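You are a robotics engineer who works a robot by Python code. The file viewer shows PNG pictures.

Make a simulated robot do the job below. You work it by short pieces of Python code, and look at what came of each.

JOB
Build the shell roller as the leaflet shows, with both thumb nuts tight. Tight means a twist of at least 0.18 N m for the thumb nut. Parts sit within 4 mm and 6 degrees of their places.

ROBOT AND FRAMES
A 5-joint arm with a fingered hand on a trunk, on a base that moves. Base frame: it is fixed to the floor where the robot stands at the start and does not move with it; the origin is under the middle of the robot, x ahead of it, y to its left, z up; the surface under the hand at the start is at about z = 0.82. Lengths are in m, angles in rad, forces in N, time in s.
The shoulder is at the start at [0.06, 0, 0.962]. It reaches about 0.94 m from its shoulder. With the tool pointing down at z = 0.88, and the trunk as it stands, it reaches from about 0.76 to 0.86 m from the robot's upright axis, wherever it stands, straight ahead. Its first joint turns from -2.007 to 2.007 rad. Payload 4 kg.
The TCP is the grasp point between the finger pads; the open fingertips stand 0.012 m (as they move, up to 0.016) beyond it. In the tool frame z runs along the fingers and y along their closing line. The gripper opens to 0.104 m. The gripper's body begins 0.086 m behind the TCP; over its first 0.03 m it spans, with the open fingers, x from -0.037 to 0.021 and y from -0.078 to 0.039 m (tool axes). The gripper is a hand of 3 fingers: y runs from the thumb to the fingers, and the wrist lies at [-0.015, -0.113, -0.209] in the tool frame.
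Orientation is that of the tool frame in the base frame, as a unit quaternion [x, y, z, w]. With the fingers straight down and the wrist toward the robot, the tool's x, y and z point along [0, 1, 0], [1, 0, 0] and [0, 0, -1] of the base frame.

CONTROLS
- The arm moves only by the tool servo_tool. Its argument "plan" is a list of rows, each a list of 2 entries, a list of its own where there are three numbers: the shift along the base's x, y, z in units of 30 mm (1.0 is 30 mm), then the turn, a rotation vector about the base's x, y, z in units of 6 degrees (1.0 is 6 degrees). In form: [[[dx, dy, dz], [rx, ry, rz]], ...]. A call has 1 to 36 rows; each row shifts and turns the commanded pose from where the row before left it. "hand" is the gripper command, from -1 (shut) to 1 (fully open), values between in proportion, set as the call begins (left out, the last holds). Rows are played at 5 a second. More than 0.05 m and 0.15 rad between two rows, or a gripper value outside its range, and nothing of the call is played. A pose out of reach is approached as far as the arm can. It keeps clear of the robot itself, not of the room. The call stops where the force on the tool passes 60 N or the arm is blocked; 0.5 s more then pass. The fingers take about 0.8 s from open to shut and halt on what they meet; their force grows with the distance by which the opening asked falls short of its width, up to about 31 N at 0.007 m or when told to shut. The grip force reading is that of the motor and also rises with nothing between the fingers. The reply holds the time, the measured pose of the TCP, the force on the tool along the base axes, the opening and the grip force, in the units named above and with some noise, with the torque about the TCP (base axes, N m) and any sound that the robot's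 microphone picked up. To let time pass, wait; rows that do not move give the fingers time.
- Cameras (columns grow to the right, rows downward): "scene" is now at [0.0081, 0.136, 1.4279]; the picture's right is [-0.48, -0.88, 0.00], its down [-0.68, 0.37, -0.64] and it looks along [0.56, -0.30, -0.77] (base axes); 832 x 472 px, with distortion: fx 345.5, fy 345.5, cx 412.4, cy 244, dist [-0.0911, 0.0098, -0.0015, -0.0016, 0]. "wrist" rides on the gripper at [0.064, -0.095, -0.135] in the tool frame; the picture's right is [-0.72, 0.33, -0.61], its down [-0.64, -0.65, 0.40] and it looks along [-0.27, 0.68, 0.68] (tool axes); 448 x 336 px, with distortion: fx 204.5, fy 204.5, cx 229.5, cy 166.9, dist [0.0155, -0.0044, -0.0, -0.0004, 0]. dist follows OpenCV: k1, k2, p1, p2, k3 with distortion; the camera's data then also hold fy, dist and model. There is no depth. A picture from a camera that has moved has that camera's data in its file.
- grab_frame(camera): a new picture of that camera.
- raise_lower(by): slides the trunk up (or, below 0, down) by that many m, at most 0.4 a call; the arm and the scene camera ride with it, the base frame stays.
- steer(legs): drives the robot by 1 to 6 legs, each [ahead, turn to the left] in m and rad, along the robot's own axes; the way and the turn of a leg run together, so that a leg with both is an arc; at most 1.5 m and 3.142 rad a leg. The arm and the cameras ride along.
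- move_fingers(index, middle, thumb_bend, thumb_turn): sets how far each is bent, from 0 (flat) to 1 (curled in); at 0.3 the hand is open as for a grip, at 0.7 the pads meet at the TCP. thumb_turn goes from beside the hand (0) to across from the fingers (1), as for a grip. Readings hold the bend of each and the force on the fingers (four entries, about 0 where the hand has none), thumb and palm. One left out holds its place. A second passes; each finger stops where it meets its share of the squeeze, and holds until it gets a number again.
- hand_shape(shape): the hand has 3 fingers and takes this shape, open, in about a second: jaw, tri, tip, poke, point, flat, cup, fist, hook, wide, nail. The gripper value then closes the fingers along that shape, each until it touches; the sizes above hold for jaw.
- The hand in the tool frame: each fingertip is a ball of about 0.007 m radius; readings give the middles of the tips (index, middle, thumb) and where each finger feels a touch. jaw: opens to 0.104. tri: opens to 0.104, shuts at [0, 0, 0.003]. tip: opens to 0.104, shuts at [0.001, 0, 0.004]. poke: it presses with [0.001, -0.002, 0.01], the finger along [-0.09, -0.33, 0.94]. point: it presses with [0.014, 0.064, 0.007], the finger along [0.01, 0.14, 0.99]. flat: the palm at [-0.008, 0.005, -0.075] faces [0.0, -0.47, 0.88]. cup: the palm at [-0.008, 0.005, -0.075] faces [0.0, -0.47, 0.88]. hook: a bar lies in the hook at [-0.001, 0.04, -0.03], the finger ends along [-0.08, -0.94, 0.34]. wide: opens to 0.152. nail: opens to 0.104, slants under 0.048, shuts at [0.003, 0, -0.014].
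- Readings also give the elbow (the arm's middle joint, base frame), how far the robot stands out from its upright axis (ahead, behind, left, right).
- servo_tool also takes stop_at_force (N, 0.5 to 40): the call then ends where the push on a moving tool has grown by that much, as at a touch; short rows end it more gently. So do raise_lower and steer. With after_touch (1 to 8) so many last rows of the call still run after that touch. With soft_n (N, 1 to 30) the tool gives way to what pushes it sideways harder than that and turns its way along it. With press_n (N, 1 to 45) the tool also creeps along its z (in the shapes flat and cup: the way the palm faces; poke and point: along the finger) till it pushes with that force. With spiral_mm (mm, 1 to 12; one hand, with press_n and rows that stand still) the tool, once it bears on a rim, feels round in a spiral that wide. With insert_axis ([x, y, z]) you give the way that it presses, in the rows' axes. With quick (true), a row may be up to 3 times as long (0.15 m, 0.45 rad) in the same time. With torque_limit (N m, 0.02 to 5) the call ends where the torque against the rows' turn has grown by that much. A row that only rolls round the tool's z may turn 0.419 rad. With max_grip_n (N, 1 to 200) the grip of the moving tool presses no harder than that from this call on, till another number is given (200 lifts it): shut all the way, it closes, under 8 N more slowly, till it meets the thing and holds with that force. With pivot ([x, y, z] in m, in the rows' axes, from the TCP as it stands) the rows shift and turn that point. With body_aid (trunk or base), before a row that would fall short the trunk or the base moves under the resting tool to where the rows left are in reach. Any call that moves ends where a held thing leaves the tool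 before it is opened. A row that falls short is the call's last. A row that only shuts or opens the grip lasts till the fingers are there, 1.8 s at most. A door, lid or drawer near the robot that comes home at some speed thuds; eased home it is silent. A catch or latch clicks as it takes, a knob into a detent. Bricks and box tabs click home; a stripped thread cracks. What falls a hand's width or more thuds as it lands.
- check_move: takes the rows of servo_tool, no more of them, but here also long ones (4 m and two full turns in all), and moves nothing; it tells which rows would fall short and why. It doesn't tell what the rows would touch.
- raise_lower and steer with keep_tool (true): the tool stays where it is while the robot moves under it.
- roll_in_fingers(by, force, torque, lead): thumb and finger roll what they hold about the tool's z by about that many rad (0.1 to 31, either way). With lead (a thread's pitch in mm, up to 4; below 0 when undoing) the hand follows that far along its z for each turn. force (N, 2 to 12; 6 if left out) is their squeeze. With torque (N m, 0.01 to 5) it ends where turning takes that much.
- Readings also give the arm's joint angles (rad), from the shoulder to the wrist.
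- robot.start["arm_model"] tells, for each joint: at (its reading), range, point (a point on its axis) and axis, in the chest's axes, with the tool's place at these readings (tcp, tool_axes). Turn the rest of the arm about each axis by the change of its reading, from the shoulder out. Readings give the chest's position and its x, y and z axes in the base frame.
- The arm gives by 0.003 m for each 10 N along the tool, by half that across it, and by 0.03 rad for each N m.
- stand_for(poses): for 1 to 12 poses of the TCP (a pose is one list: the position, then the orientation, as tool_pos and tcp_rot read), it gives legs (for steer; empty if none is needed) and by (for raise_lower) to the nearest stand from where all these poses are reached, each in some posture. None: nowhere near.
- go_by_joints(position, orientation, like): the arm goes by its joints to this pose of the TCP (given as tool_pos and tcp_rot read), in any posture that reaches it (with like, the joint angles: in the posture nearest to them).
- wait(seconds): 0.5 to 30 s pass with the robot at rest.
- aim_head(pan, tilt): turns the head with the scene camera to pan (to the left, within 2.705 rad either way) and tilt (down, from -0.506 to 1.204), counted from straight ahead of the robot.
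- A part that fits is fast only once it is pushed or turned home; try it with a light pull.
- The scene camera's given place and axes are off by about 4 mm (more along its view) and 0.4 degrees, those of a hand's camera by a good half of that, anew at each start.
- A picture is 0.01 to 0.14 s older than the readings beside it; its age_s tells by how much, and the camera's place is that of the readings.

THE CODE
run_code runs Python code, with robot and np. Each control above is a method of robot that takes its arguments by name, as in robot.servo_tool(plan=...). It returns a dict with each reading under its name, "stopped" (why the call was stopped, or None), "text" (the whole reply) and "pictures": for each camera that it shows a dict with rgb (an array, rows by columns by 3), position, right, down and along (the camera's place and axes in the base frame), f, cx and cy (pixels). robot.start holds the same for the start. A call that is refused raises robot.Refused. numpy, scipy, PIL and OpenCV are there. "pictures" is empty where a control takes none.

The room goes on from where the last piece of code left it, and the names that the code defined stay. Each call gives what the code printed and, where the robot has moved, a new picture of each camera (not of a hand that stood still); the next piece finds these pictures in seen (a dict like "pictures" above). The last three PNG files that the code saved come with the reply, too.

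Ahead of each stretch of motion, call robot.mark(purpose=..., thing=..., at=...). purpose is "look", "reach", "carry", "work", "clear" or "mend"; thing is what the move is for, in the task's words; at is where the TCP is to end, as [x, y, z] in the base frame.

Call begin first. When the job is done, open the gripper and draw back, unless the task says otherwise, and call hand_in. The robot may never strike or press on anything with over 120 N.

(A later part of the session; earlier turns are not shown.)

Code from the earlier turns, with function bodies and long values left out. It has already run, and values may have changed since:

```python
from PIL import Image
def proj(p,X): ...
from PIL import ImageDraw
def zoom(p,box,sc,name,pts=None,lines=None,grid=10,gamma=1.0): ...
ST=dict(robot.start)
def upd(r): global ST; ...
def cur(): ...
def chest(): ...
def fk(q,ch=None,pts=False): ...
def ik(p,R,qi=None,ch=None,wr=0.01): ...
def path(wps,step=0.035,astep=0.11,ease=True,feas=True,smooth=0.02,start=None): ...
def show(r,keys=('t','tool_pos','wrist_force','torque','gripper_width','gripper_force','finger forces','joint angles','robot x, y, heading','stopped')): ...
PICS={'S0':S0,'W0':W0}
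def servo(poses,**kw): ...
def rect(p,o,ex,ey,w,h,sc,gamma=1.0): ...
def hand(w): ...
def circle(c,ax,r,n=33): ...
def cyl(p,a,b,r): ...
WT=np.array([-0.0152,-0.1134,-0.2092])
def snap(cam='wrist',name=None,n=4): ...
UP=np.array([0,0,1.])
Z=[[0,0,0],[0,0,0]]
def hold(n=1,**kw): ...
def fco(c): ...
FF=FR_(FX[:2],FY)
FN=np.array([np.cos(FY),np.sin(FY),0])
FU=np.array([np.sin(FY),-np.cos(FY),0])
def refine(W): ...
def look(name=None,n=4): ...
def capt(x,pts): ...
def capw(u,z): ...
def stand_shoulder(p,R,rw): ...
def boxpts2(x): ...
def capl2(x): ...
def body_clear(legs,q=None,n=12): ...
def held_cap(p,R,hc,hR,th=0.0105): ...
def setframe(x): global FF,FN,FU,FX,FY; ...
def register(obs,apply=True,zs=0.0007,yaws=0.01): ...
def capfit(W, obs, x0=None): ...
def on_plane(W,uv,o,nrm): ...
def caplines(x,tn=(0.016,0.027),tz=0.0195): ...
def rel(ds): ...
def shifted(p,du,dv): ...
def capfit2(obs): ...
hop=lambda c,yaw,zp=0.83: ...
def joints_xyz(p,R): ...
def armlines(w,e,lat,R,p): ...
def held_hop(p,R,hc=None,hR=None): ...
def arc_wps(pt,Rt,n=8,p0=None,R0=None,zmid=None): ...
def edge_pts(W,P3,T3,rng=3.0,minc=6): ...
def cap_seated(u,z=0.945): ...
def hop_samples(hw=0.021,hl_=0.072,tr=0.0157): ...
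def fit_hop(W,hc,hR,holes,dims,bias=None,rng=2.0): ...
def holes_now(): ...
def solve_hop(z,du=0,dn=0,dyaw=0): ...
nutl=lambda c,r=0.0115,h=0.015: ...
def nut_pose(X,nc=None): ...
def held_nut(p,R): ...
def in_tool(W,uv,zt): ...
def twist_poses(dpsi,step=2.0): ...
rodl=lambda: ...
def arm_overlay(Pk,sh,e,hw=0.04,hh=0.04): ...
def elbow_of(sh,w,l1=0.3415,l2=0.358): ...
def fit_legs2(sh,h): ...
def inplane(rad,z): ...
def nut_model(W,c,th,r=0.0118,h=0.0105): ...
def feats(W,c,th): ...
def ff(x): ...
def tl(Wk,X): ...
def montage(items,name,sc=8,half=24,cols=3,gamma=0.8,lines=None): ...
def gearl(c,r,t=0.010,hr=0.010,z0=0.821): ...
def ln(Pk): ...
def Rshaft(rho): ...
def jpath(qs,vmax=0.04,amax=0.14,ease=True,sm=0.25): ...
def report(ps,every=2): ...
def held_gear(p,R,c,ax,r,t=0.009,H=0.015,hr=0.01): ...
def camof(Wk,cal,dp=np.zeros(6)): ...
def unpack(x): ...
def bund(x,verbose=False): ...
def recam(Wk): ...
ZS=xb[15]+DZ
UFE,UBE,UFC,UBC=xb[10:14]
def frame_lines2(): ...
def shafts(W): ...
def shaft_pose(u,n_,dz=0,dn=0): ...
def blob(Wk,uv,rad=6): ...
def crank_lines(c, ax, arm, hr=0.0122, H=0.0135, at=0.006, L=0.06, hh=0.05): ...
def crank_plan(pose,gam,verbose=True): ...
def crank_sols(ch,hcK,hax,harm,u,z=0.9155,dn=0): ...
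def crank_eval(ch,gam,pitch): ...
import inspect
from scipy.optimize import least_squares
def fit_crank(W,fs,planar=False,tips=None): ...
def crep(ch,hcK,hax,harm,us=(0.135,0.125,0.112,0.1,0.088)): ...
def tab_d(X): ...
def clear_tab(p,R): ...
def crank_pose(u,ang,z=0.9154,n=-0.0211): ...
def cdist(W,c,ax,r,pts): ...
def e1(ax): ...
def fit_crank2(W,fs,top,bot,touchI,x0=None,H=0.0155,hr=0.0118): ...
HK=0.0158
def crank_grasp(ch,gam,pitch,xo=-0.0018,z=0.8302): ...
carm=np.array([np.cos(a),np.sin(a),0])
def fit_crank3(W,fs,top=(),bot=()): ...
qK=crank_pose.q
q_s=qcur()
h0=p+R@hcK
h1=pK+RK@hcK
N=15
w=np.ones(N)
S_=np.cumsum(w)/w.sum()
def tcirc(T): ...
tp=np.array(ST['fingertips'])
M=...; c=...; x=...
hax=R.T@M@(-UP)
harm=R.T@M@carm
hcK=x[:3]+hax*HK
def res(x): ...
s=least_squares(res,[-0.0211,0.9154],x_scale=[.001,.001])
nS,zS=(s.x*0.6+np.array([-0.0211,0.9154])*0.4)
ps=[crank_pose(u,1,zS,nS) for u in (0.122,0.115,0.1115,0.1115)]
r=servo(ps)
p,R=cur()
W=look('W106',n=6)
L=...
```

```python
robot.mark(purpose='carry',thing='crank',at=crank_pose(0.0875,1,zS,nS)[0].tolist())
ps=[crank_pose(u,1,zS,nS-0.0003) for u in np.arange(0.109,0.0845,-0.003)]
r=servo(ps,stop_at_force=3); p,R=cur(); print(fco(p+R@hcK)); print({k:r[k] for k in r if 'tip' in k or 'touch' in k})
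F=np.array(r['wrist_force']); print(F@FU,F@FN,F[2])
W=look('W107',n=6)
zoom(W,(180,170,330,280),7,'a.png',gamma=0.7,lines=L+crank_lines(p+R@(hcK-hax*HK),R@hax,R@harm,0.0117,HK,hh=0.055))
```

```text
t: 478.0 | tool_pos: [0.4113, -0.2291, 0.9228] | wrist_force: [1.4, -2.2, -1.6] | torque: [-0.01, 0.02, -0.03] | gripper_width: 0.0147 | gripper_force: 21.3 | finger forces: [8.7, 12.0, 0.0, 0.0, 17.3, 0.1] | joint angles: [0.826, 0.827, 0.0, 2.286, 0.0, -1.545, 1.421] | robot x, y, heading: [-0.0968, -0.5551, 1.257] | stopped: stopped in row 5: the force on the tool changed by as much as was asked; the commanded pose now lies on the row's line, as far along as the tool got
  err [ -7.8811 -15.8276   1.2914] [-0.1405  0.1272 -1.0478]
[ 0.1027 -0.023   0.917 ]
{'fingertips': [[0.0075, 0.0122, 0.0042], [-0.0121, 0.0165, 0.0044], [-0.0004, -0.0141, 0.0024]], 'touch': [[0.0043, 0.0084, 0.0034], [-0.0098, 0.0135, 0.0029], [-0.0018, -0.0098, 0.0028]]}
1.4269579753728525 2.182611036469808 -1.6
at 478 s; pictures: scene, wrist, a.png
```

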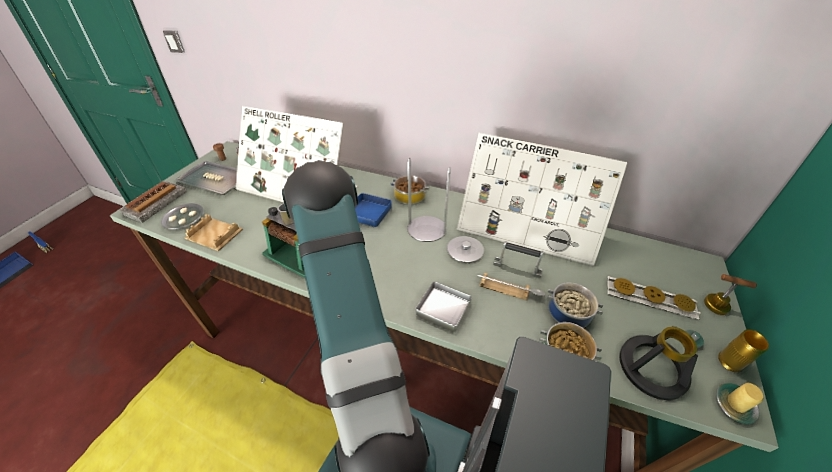

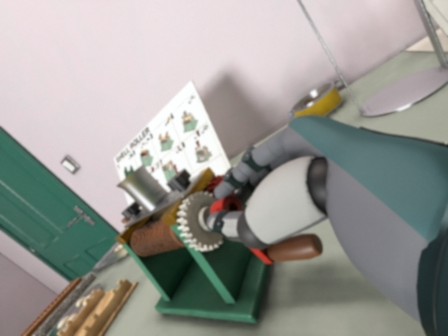

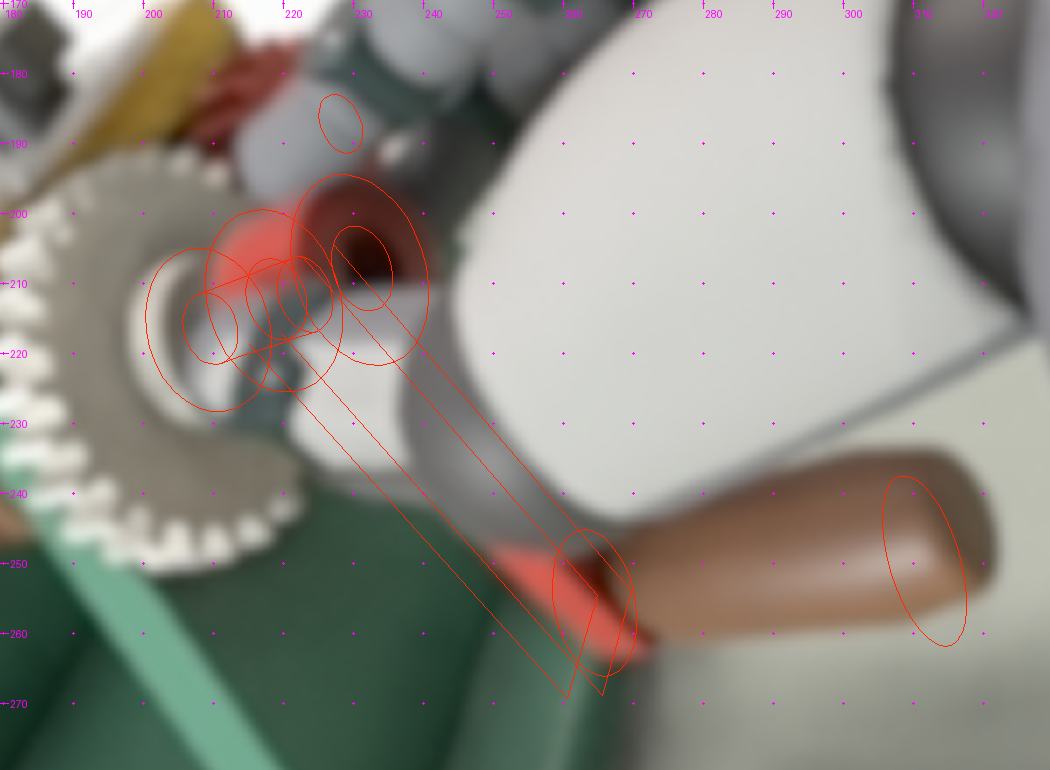

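```python
r=upd(robot.servo_tool(plan=rel([FN*0.0012-UP*0.0017])+[Z,Z])); show(r); p,R=cur(); print(fco(p+R@hcK)); F=np.array(r['mean force']); print(F@FU,F@FN,F[2])
W=look('W108',n=6)
zoom(W,(180,170,330,280),7,'a.png',gamma=0.7,lines=L+crank_lines(p+R@(hcK-hax*HK),R@hax,R@harm,0.0117,HK,hh=0.055))
```

```text
t: 479.1 | tool_pos: [0.4111, -0.2283, 0.921] | wrist_force: [0.0, -2.1, 0.0] | torque: [0.02, -0.01, 0.0] | gripper_width: 0.0164 | gripper_force: 17.2 | finger forces: [7.8, 10.3, 0.1, 0.0, 14.3, 0.0] | joint angles: [0.827, 0.834, 0.0, 2.285, 0.0, -1.55, 1.422] | robot x, y, heading: [-0.0968, -0.5551, 1.257] | stopped: None
[ 0.1021 -0.0235  0.9152]
1.0985062456991883 1.210695679417365 0.89
at 479 s; pictures: scene, wrist, a.png
```

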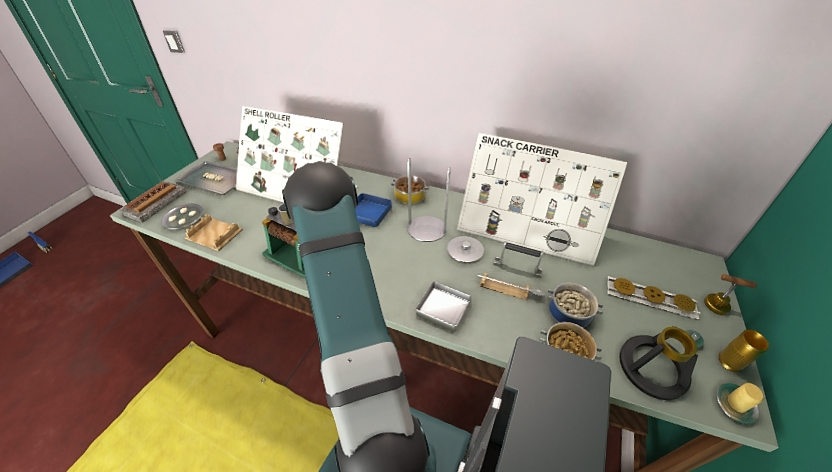

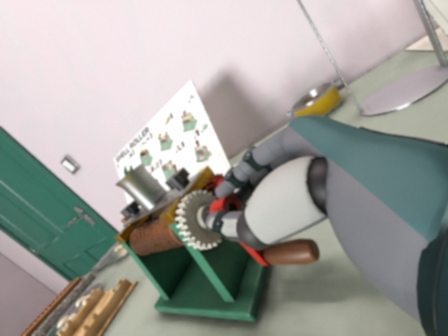

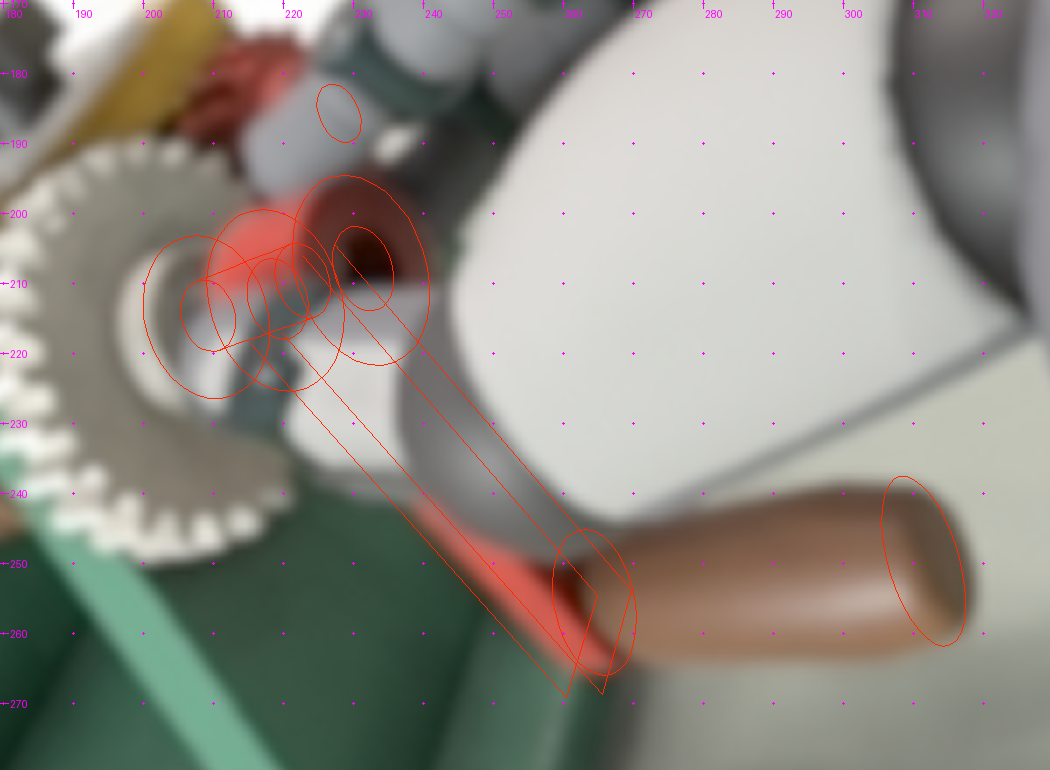

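```python
ps=[crank_pose(u,1,0.9155,-0.0219) for u in np.arange(0.1015,0.084,-0.0025)]
r=servo(ps,stop_at_force=4); p,R=cur(); print(fco(p+R@hcK)); print({k:r[k] for k in r if 'tip' in k or 'touch' in k})
F=np.array(r['wrist_force']); print(F@FU,F@FN,F[2])
W=look('W109',n=6)
zoom(W,(180,170,330,280),7,'a.png',gamma=0.7,lines=L+crank_lines(p+R@(hcK-hax*HK),R@hax,R@harm,0.0117,HK,hh=0.055))
```

```text
t: 481.4 | tool_pos: [0.4176, -0.216, 0.922] | wrist_force: [-0.2, -3.0, 1.7] | torque: [0.01, -0.04, 0.02] | gripper_width: 0.0154 | gripper_force: 20.9 | finger forces: [12.1, 12.2, 0.1, 0.0, 18.3, 0.1] | joint angles: [0.81, 0.841, 0.0, 2.243, 0.0, -1.518, 1.422] | robot x, y, heading: [-0.0968, -0.5551, 1.257] | stopped: stopped in row 8: the force on the tool changed by as much as was asked; the commanded pose now lies on the row's line, as far along as the tool got
  err [-2.628  -3.3507  0.7455] [ 0.066  -0.0492 -0.1786]
[ 0.0881 -0.0229  0.9163]
{'fingertips': [[0.0059, 0.0115, 0.0026], [-0.0116, 0.0169, 0.0039], [-0.0004, -0.0141, 0.0024]], 'touch': [[0.0033, 0.0098, 0.0032], [-0.0094, 0.0124, 0.0031], [-0.0013, -0.0097, 0.003]]}
2.8155425902318143 1.0548554036410516 1.7
at 481 s; pictures: scene, wrist, a.png
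```

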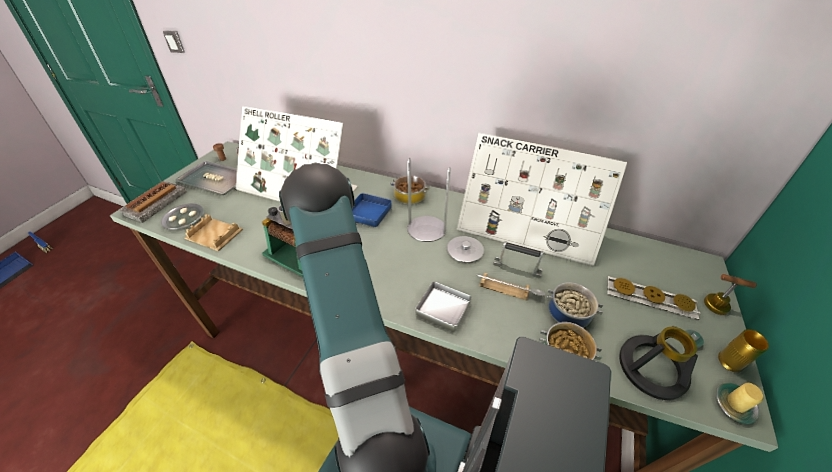

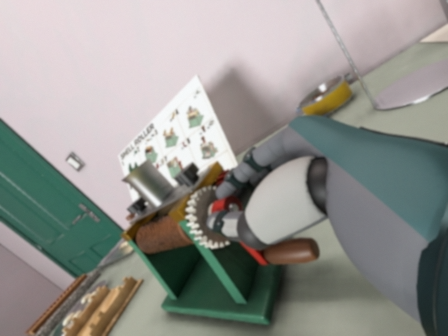

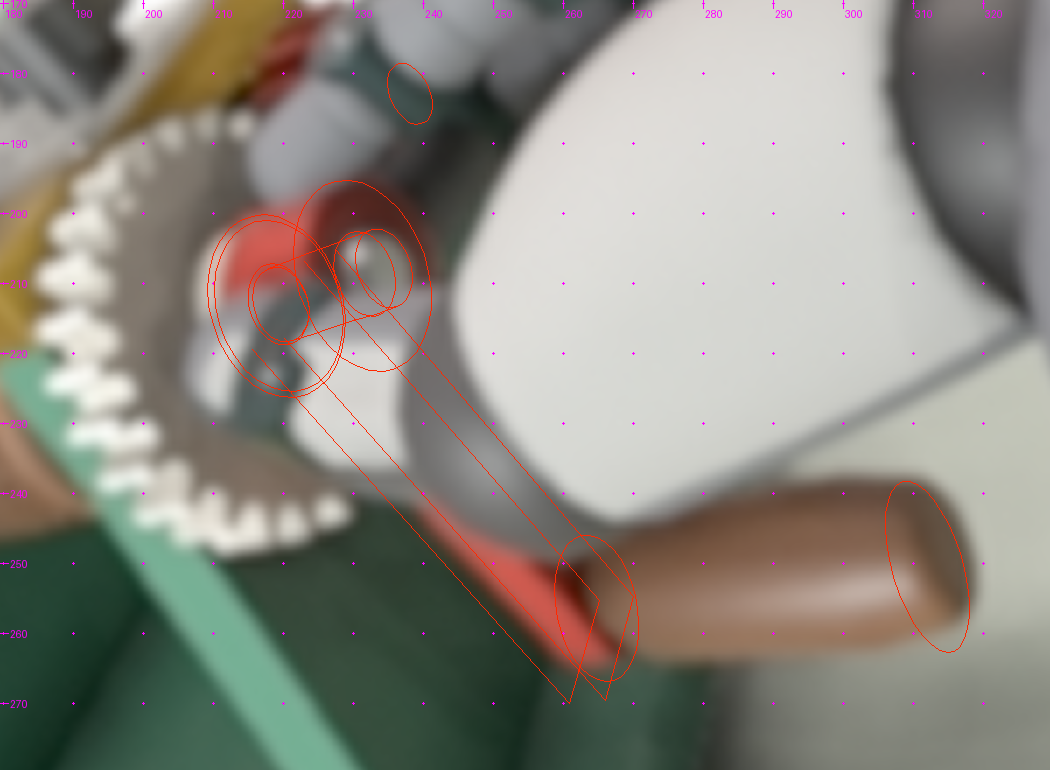

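```python
p,R=cur(); 
robot.mark(purpose='clear',thing='crank',at=(p+FU*0.06+UP*0.025).tolist())
r=hold(1,hand=hand(0.042))
ps=path([(p+FU*0.025+UP*0.003,R),(p+FU*0.06+UP*0.025,R)],step=0.02)
r=servo(ps)
W=look('W110',n=6)
cK=FF(0.0877+HK,nS,zS)
zoom(W,(130,150,300,300),6,'a.png',gamma=0.8)
zoom(W,(130,150,300,300),6,'b.png',gamma=0.8,lines=L+crank_lines(cK,-FU,-UP,0.0117,HK,hh=0.055))
```

```text
t: 482.5 | tool_pos: [0.4198, -0.2154, 0.9209] | wrist_force: [-0.4, 0.1, 0.5] | torque: [0.0, 0.01, 0.02] | gripper_width: 0.0425 | gripper_force: 0.1 | finger forces: [0.0, 0.0, 0.0, 0.1, 0.0, 0.1] | joint angles: [0.81, 0.841, 0.0, 2.243, 0.0, -1.517, 1.422] | robot x, y, heading: [-0.0968, -0.555, 1.258] | stopped: None
t: 484.0 | tool_pos: [0.3946, -0.2708, 0.9463] | wrist_force: [-0.3, -0.3, 0.2] | torque: [0.0, 0.01, 0.01] | gripper_width: 0.0429 | gripper_force: 0.1 | finger forces: [0.0, 0.0, 0.0, 0.0, 0.0, 0.1] | joint angles: [0.883, 0.733, 0.0, 2.419, 0.0, -1.583, 1.421] | robot x, y, heading: [-0.0968, -0.5551, 1.257] | stopped: None
  err [ 1.1225 -0.0141 -0.7816] [-0.2212  0.1125  0.0973]
at 484 s; pictures: scene, wrist, a.png, b.png
```

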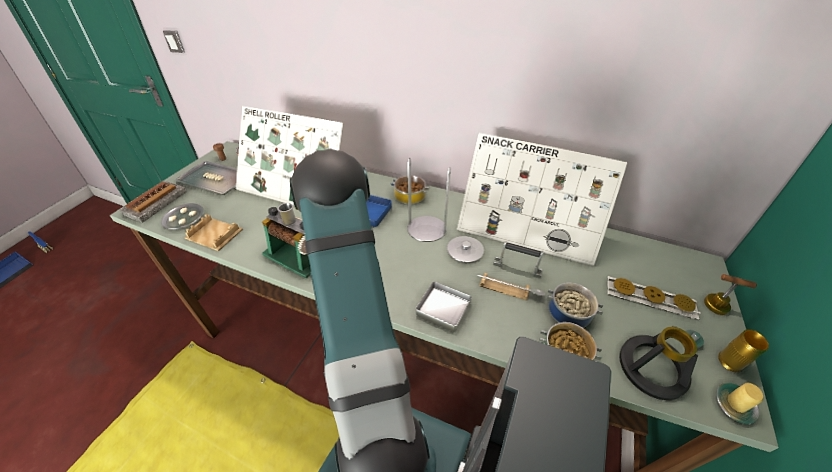

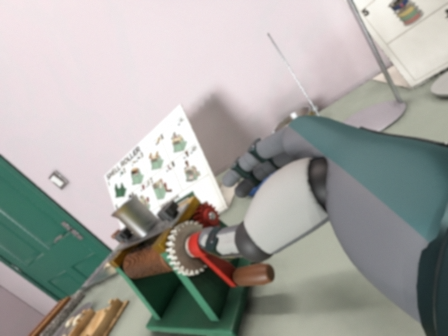

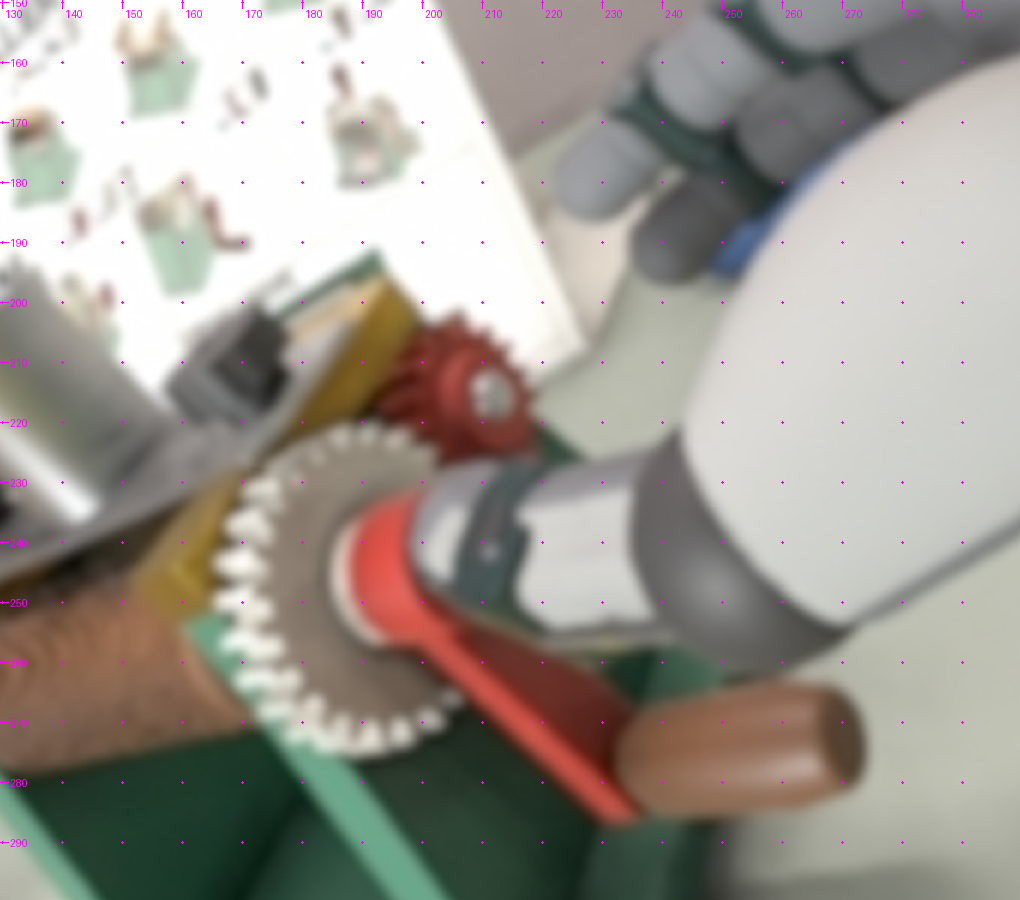

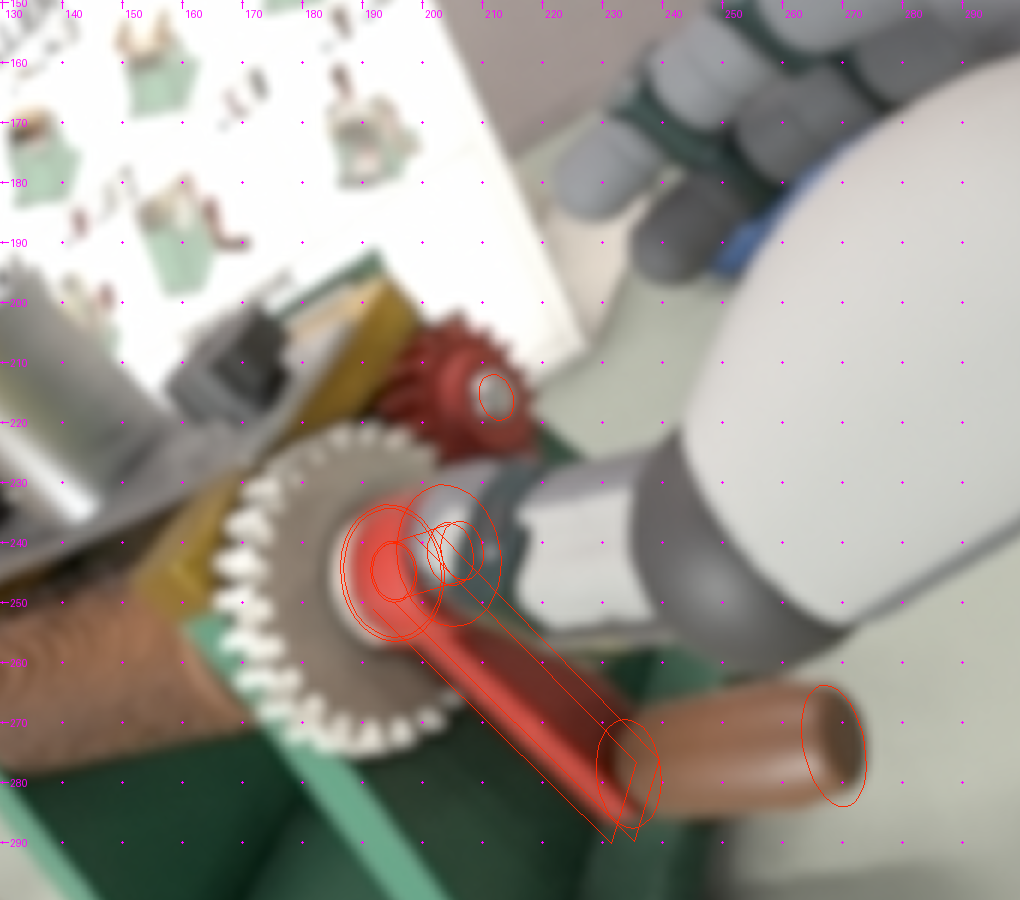

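```python
A_=np.array([0.79,0.227,0.825]); B_=np.array([0.676,-0.18,0.825]); mid=(A_+B_)/2+np.array([0.04,-0.01,0.13])
sc=[]
for k,P_ in PICS.items():
    v=mid-np.array(P_['position']); d=v@np.array(P_['along'])
    if d>0.05:
        uv=proj(P_,mid[None])[0]; h,w=np.asarray(P_['rgb']).shape[:2]
        if 20<uv[0]<w-20 and 20<uv[1]<h-20: sc.append((round(P_['f']/np.linalg.norm(v)),k,np.round(uv)))
sc.sort(reverse=True); print(sc[:20])
```

```text
[(801, 'W23', array([373.,  67.])), (797, 'W24', array([372.,  70.])), (746, 'W22', array([322., 116.])), (741, 'W51', array([387.,  95.])), (741, 'W50', array([386.,  96.])), (740, 'W49', array([376., 101.])), (709, 'W48', array([324., 132.])), (553, 'W25', array([157.,  22.])), (529, 'W0', array([277., 190.])), (524, 'W27', array([151.,  50.])), (518, 'W69', array([206.,  53.])), (515, 'W9', array([82., 26.])), (514, 'W63', array([259.,  82.])), (509, 'W62', array([260.,  82.])), (506, 'W68', array([268.,  77.])), (505, 'W67', array([266.,  78.])), (500, 'W12', array([317., 232.])), (499, 'W66', array([283., 102.])), (496, 'W65', array([276., 104.])), (494, 'W64', array([275., 105.]))]
at 484 s; pictures: none, as the robot has not moved
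```

```python
ex=(B_-A_); wd=np.linalg.norm(ex); ex/=wd; nb=np.array([-ex[1],ex[0],0]); nb*=np.sign(nb[0])
ey=-(UP*np.cos(0.3)+nb*np.sin(0.3)); o=A_-ey*0.29-ex*0.02
ims=[rect(PICS[k],o,ex,ey,0.46,0.31,2200,1.3) for k in ('W22','W48')]
Image.fromarray(np.vstack(ims)).save('a.png')
sc=[]
for k,P_ in PICS.items():
    if k[0]=='S': sc.append((round(P_['f']/np.linalg.norm(mid-np.array(P_['position']))),k,np.round(proj(P_,mid[None])[0])))
print(sorted(sc,reverse=True)[:8])
```

```text
[(424, 'SC3', array([-85., 476.])), (424, 'SC2', array([-85., 476.])), (424, 'SC1', array([-84., 474.])), (383, 'SB5', array([305., 153.])), (383, 'SB4', array([305., 153.])), (383, 'SB3', array([305., 153.])), (383, 'SB2', array([305., 153.])), (383, 'SB1', array([305., 153.]))]
at 484 s; pictures: a.png
```

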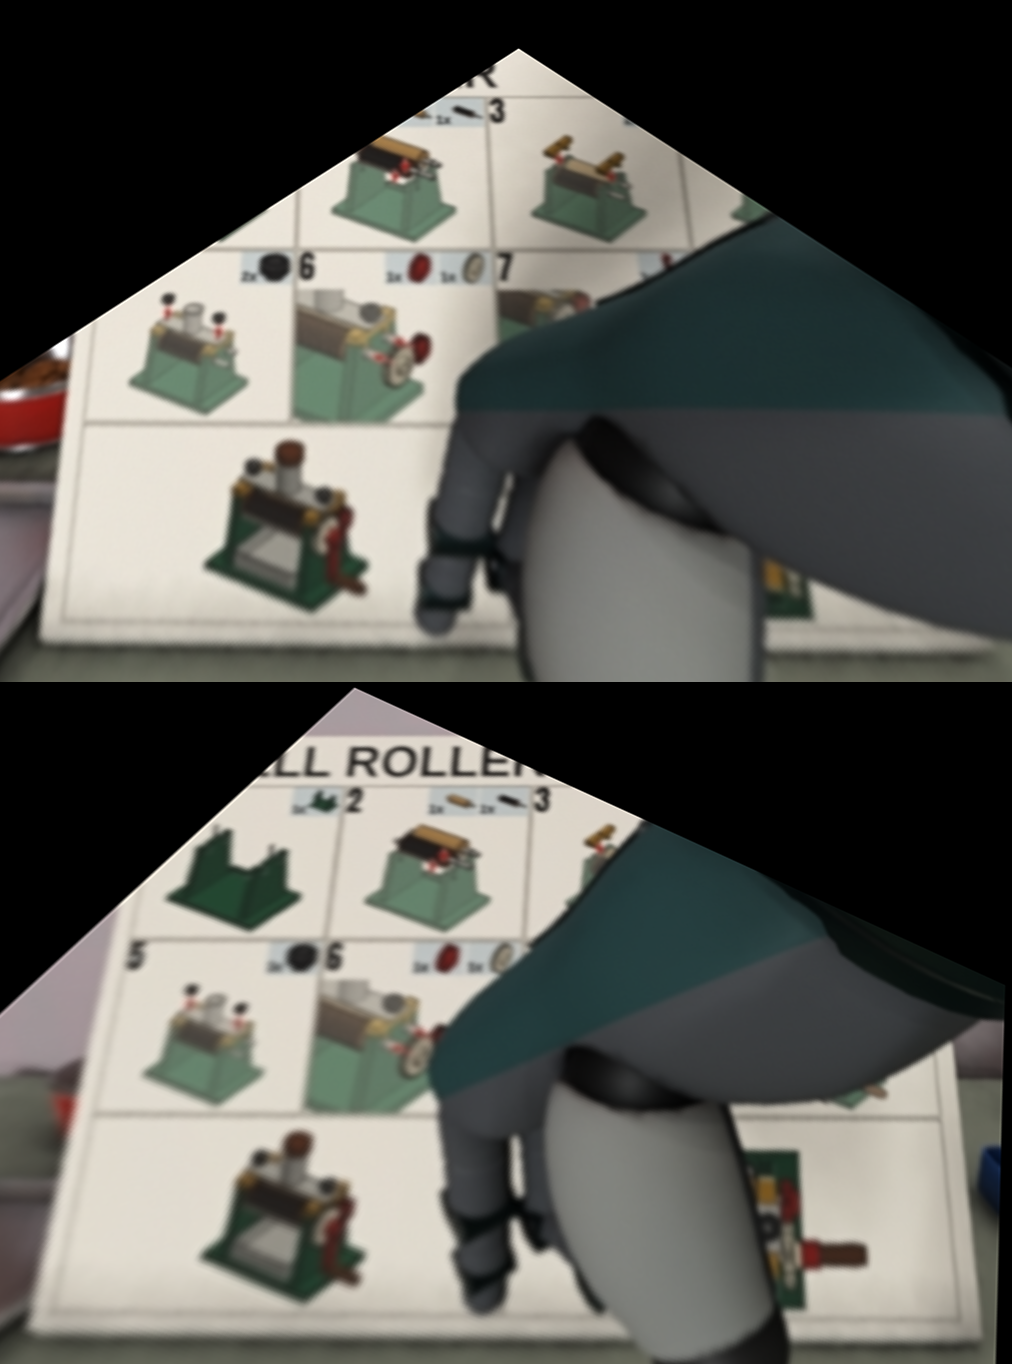

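```python
ims=[]
ks=('W0','W9','W12','W63','W69','W25','W27','W66','SB1')
for k in ks:
    a=rect(PICS[k],o+ex*0.2+ey*0.09,ex,ey,0.26,0.22,1700,1.3); im=Image.fromarray(a); ImageDraw.Draw(im).text((5,5),k,fill=(255,0,255)); ims.append(np.array(im))
Image.fromarray(np.vstack([np.hstack(ims[i:i+3]) for i in (0,3,6)])).save('a.png')
```

```text
at 484 s; pictures: a.png
```

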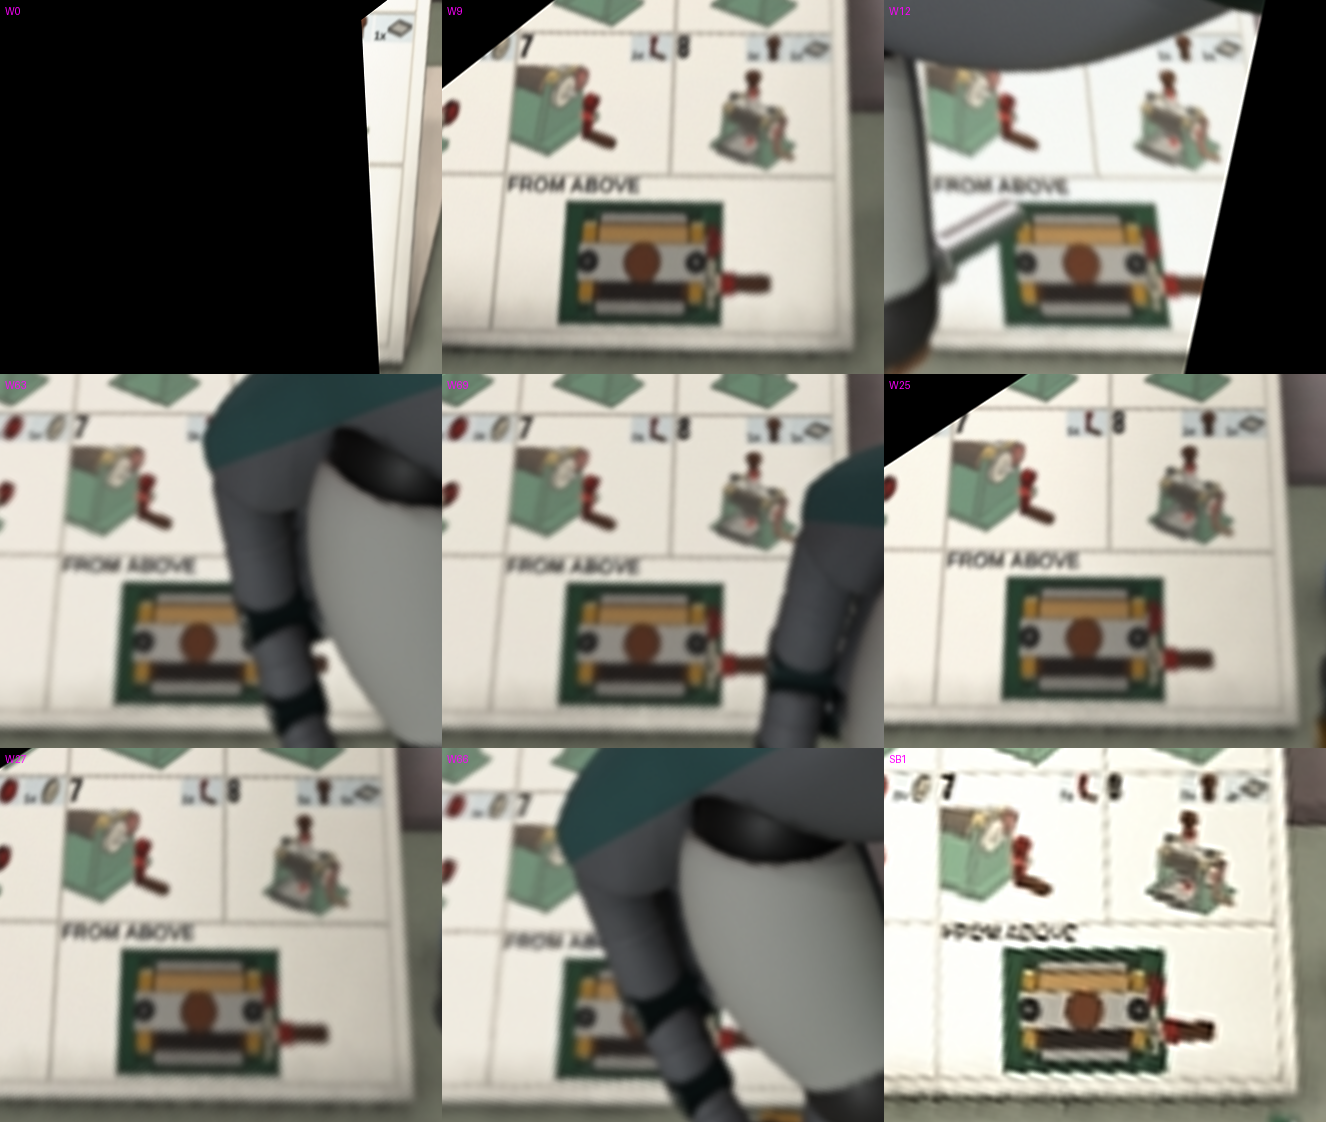

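```python
S=snap('scene','SI3',n=8) if 'n' in inspect.signature(snap).parameters else snap('scene','SI3')
zoom(S,(405,270,485,345),12,'a.png',gamma=1.2)
X=np.array([0.33,-0.58,0.83]); sc=[]
for k,P_ in PICS.items():
    v=X-np.array(P_['position']); d=v@np.array(P_['along'])
    if d>0.05:
        uv=proj(P_,X[None])[0]; h,w=np.asarray(P_['rgb']).shape[:2]
        if 0<uv[0]<w and 0<uv[1]<h: sc.append((round(P_['f']/np.linalg.norm(v)),k,np.round(uv).tolist()))
sc.sort(reverse=True); print(sc[:30])
montage([(k,X) for k in ('SD8','SF1','SC3','SH1','S0','SB1')],'b.png',sc=5,half=42,gamma=1.1)
```

```text
[(1401, 'W30', [82.0, 80.0]), (1167, 'W29', [61.0, 101.0]), (765, 'W72', [225.0, 126.0]), (630, 'W110', [397.0, 144.0]), (614, 'W28', [93.0, 273.0]), (492, 'SD8', [440.0, 312.0]), (492, 'SD7', [440.0, 312.0]), (492, 'SD6', [440.0, 312.0]), (492, 'SD5', [440.0, 312.0]), (492, 'SD4', [440.0, 312.0]), (492, 'SD3', [440.0, 312.0]), (492, 'SD2', [440.0, 312.0]), (492, 'SD1', [440.0, 312.0]), (461, 'W34', [179.0, 307.0]), (446, 'SC3', [374.0, 263.0]), (446, 'SC2', [374.0, 263.0]), (445, 'SC1', [374.0, 262.0]), (432, 'SE2', [537.0, 313.0]), (432, 'SE1', [537.0, 313.0]), (388, 'SI3', [447.0, 308.0]), (388, 'SI2', [447.0, 308.0]), (388, 'SI1', [447.0, 308.0]), (388, 'SH1', [447.0, 308.0]), (379, 'W21', [332.0, 296.0]), (377, 'SF4', [446.0, 295.0]), (377, 'SF3', [446.0, 295.0]), (377, 'SF2', [446.0, 295.0]), (377, 'SF1', [446.0, 295.0]), (367, 'W20', [309.0, 312.0]), (364, 'SG2', [369.0, 281.0])]
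at 484 s; pictures: a.png, t.png, b.png
```

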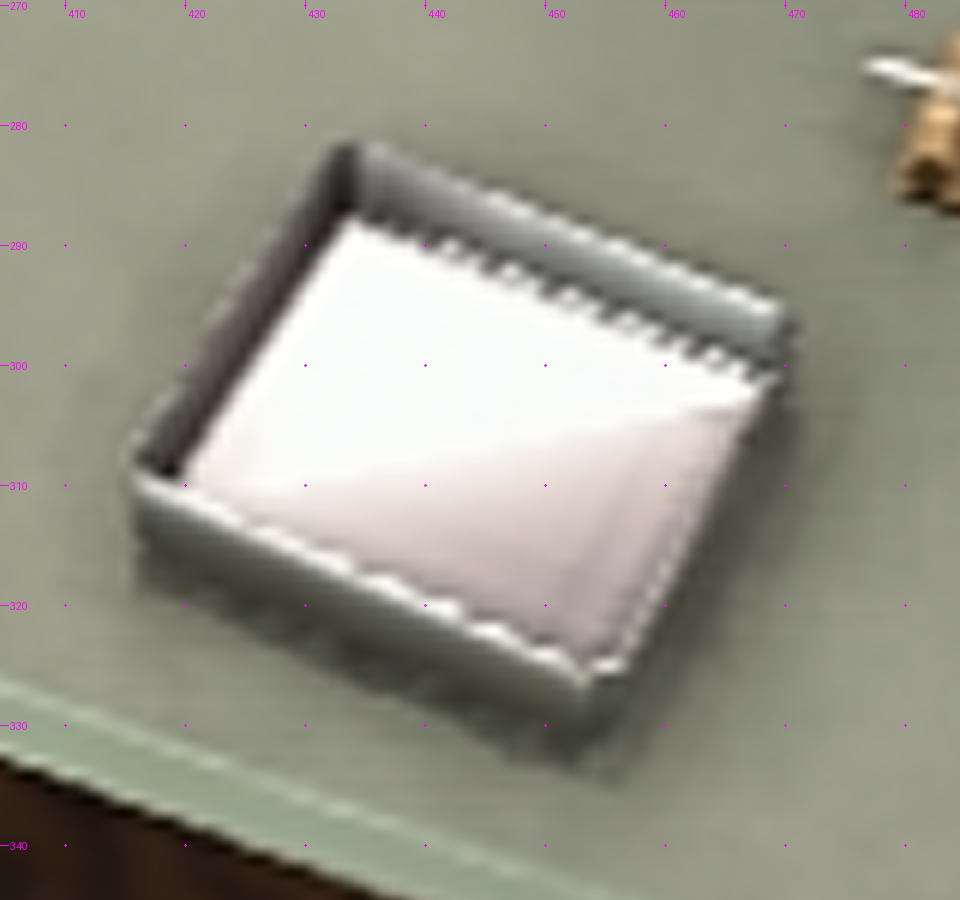

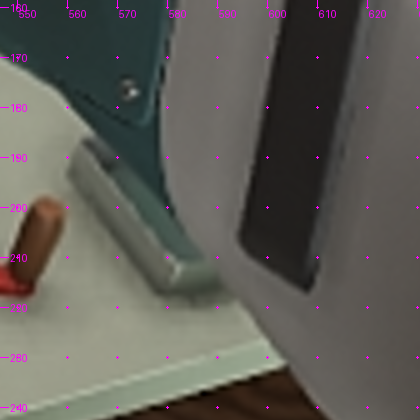

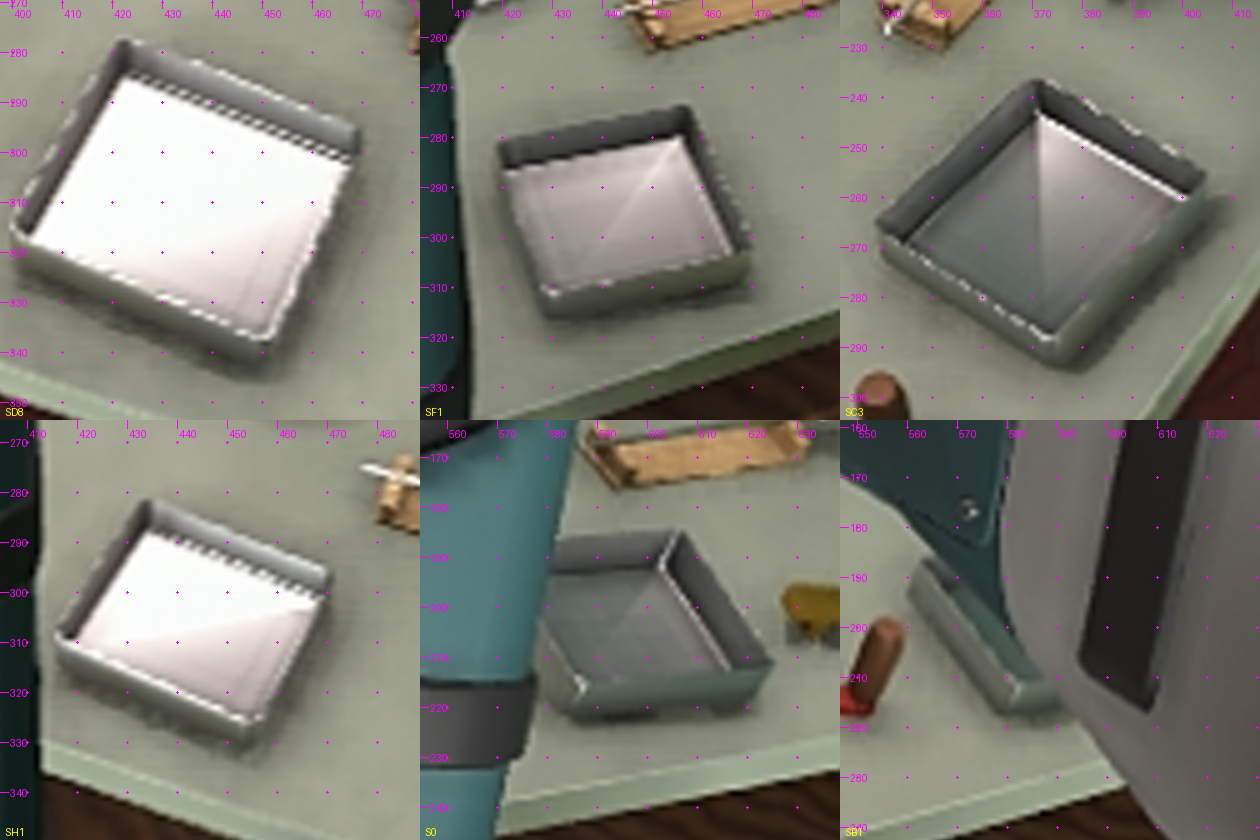

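```python
obsT={'SI3':[(433,280.7),(471,295.3),(456,326.7),(414.7,309.2)],'SD8':[(421.5,276.7),(470.5,294.5),(452,339),(398.8,315.5)],
'SF1':[(418.5,280.7),(457,273),(470.5,302),(428,312)],'SC3':[(338.3,265),(370.7,236),(405,255),(374.5,290)]}
def tray_c(c,yaw,w,d,z):
    n=np.array([np.cos(yaw),np.sin(yaw),0]); u=np.array([n[1],-n[0],0]); c=np.r_[c[:2],z]
    return np.array([c+n*d/2-u*w/2,c+n*d/2+u*w/2,c-n*d/2+u*w/2,c-n*d/2-u*w/2])
def tray_lines(c,yaw,w,d,z0,z1):
    a=tray_c(c,yaw,w,d,z0); b=tray_c(c,yaw,w,d,z1)
    return [np.vstack([a,a[:1]]),np.vstack([b,b[:1]])]+[np.array([a[i],b[i]]) for i in range(4)]
for k,o_ in obsT.items():
    s=least_squares(lambda x:(proj(PICS[k],tray_c(x[:2],x[2],x[3],x[4],0.845))-o_).ravel(),[0.33,-0.58,-0.3,0.1,0.1]); print(k,np.round(s.x,4),np.degrees(s.x[2]),np.round(s.fun,1))
s=least_squares(lambda x:np.concatenate([(proj(PICS[k],tray_c(x[:2],x[2],x[3],x[4],x[5]))-o_).ravel() for k,o_ in obsT.items()]),[0.33,-0.58,-0.3,0.1,0.1,0.845]); print(s.x,np.degrees(s.x[2]),np.round(s.fun,1))
TR=s.x.copy()
montage([(k,np.r_[TR[:2],0.835]) for k in ('W30','W29','W72','W90','W91','SI3')],'b.png',sc=2,half=110,gamma=0.9,lines=lambda P_:tray_lines(TR[:2],TR[2],TR[3],TR[4],0.821,0.845))
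```

```text
SI3 [ 0.3364 -0.5713 -0.3653  0.1091  0.1053] -20.930728641822558 [-0.2 -0.   0.3  0.1 -0.2 -0.2  0.1  0.2]
SD8 [ 0.3347 -0.5711 -0.3726  0.1098  0.1051] -21.349561094409736 [-0.1 -0.5  0.2  0.5 -0.2 -0.6  0.   0.6]
SF1 [ 0.3351 -0.5746 -0.3853  0.1104  0.1027] -22.074203638954124 [-0.6  0.   0.1  0.2  0.1  0.5  0.5 -0.6]
SC3 [ 0.3308 -0.5731 -0.3794  0.1085  0.1017] -21.735758188147702 [-0.2  0.8 -0.2 -0.2  0.7  0.6 -0.3 -1.2]
[ 0.3308 -0.5706 -0.376   0.1086  0.1027  0.8507] -21.54096021021205 [-0.4  0.5  0.2  1.  -0.6  0.1 -0.1  0.1 -0.2 -0.1  0.   1.1 -0.3 -0.7
  0.1  0.4 -0.6  0.4 -0.3  0.3  0.1  0.8  1.   0.  -1.2  0.  -1.  -1.2
  0.6 -0.2 -0.6 -1.6]
at 484 s; pictures: t.png, b.png
```

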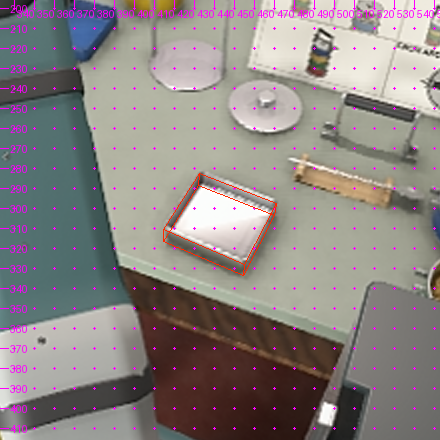

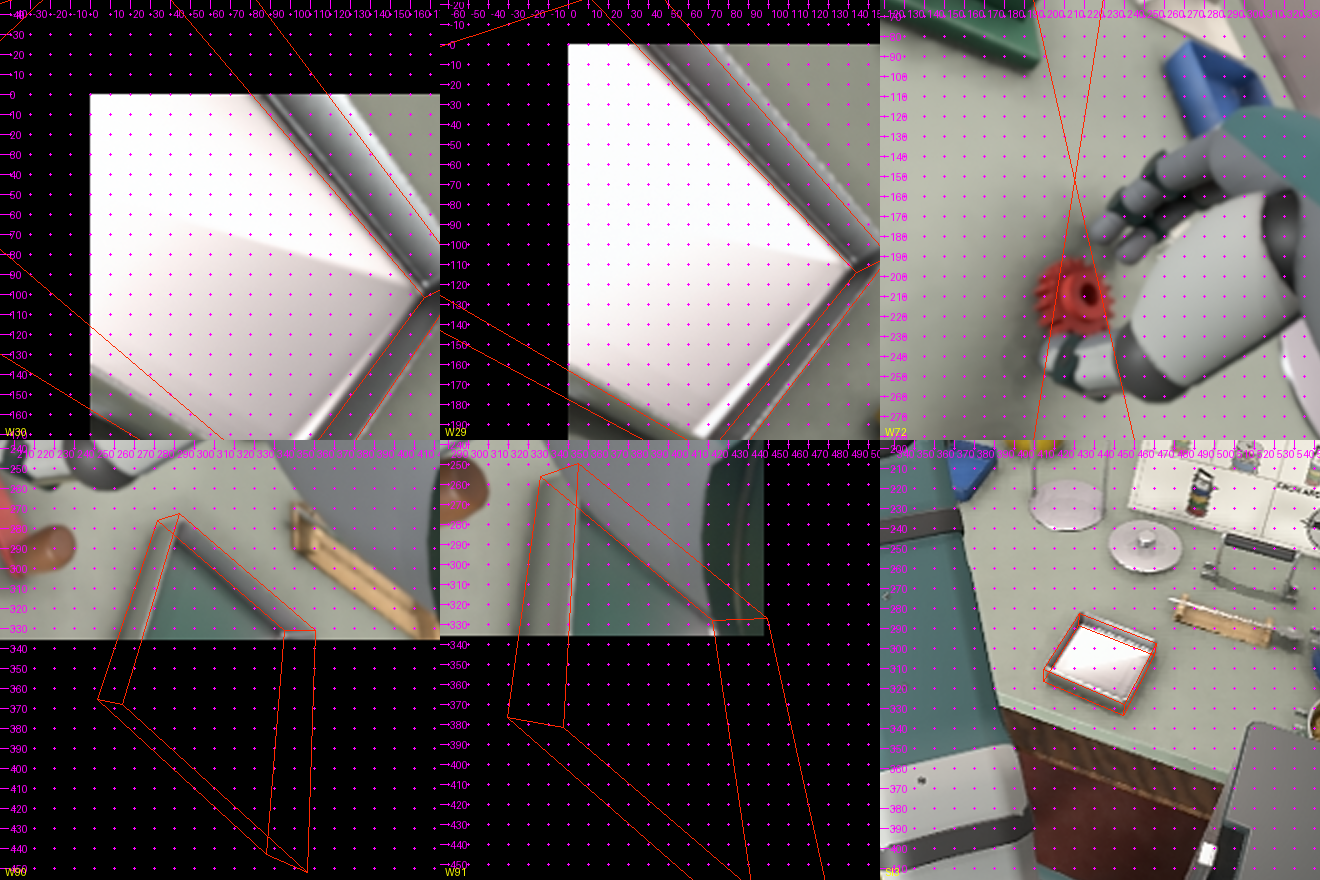

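```python
yaw=TR[2]; n_=np.array([np.cos(yaw),np.sin(yaw),0]); u_=np.array([n_[1],-n_[0],0])
ims=[]
for k in ('SI3','SD8','SF1','SC3','W29','W30'):
    o2=np.r_[0.334,-0.572,0.846]+n_*0.07-u_*0.07
    a=rect(PICS[k],o2,u_,-n_,0.14,0.14,3000,1.0); im=Image.fromarray(a); d=ImageDraw.Draw(im); d.text((5,5),k,fill=(255,0,255))
    for t in range(0,420,30): d.line([(t,0),(t,6)],fill=(255,0,255)); d.line([(0,t),(6,t)],fill=(255,0,255))
    ims.append(np.array(im))
Image.fromarray(np.vstack([np.hstack(ims[i:i+3]) for i in (0,3)])).save('a.png')
ims=[]
for k in ('W9','W25','W27','W69'):
    ims.append(rect(PICS[k],o+ex*0.255+ey*0.2,ex,ey,0.14,0.09,4800,0.9))
Image.fromarray(np.vstack([np.hstack(ims[i:i+2]) for i in (0,2)])).save('b.png')
```

```text
at 484 s; pictures: a.png, b.png
```

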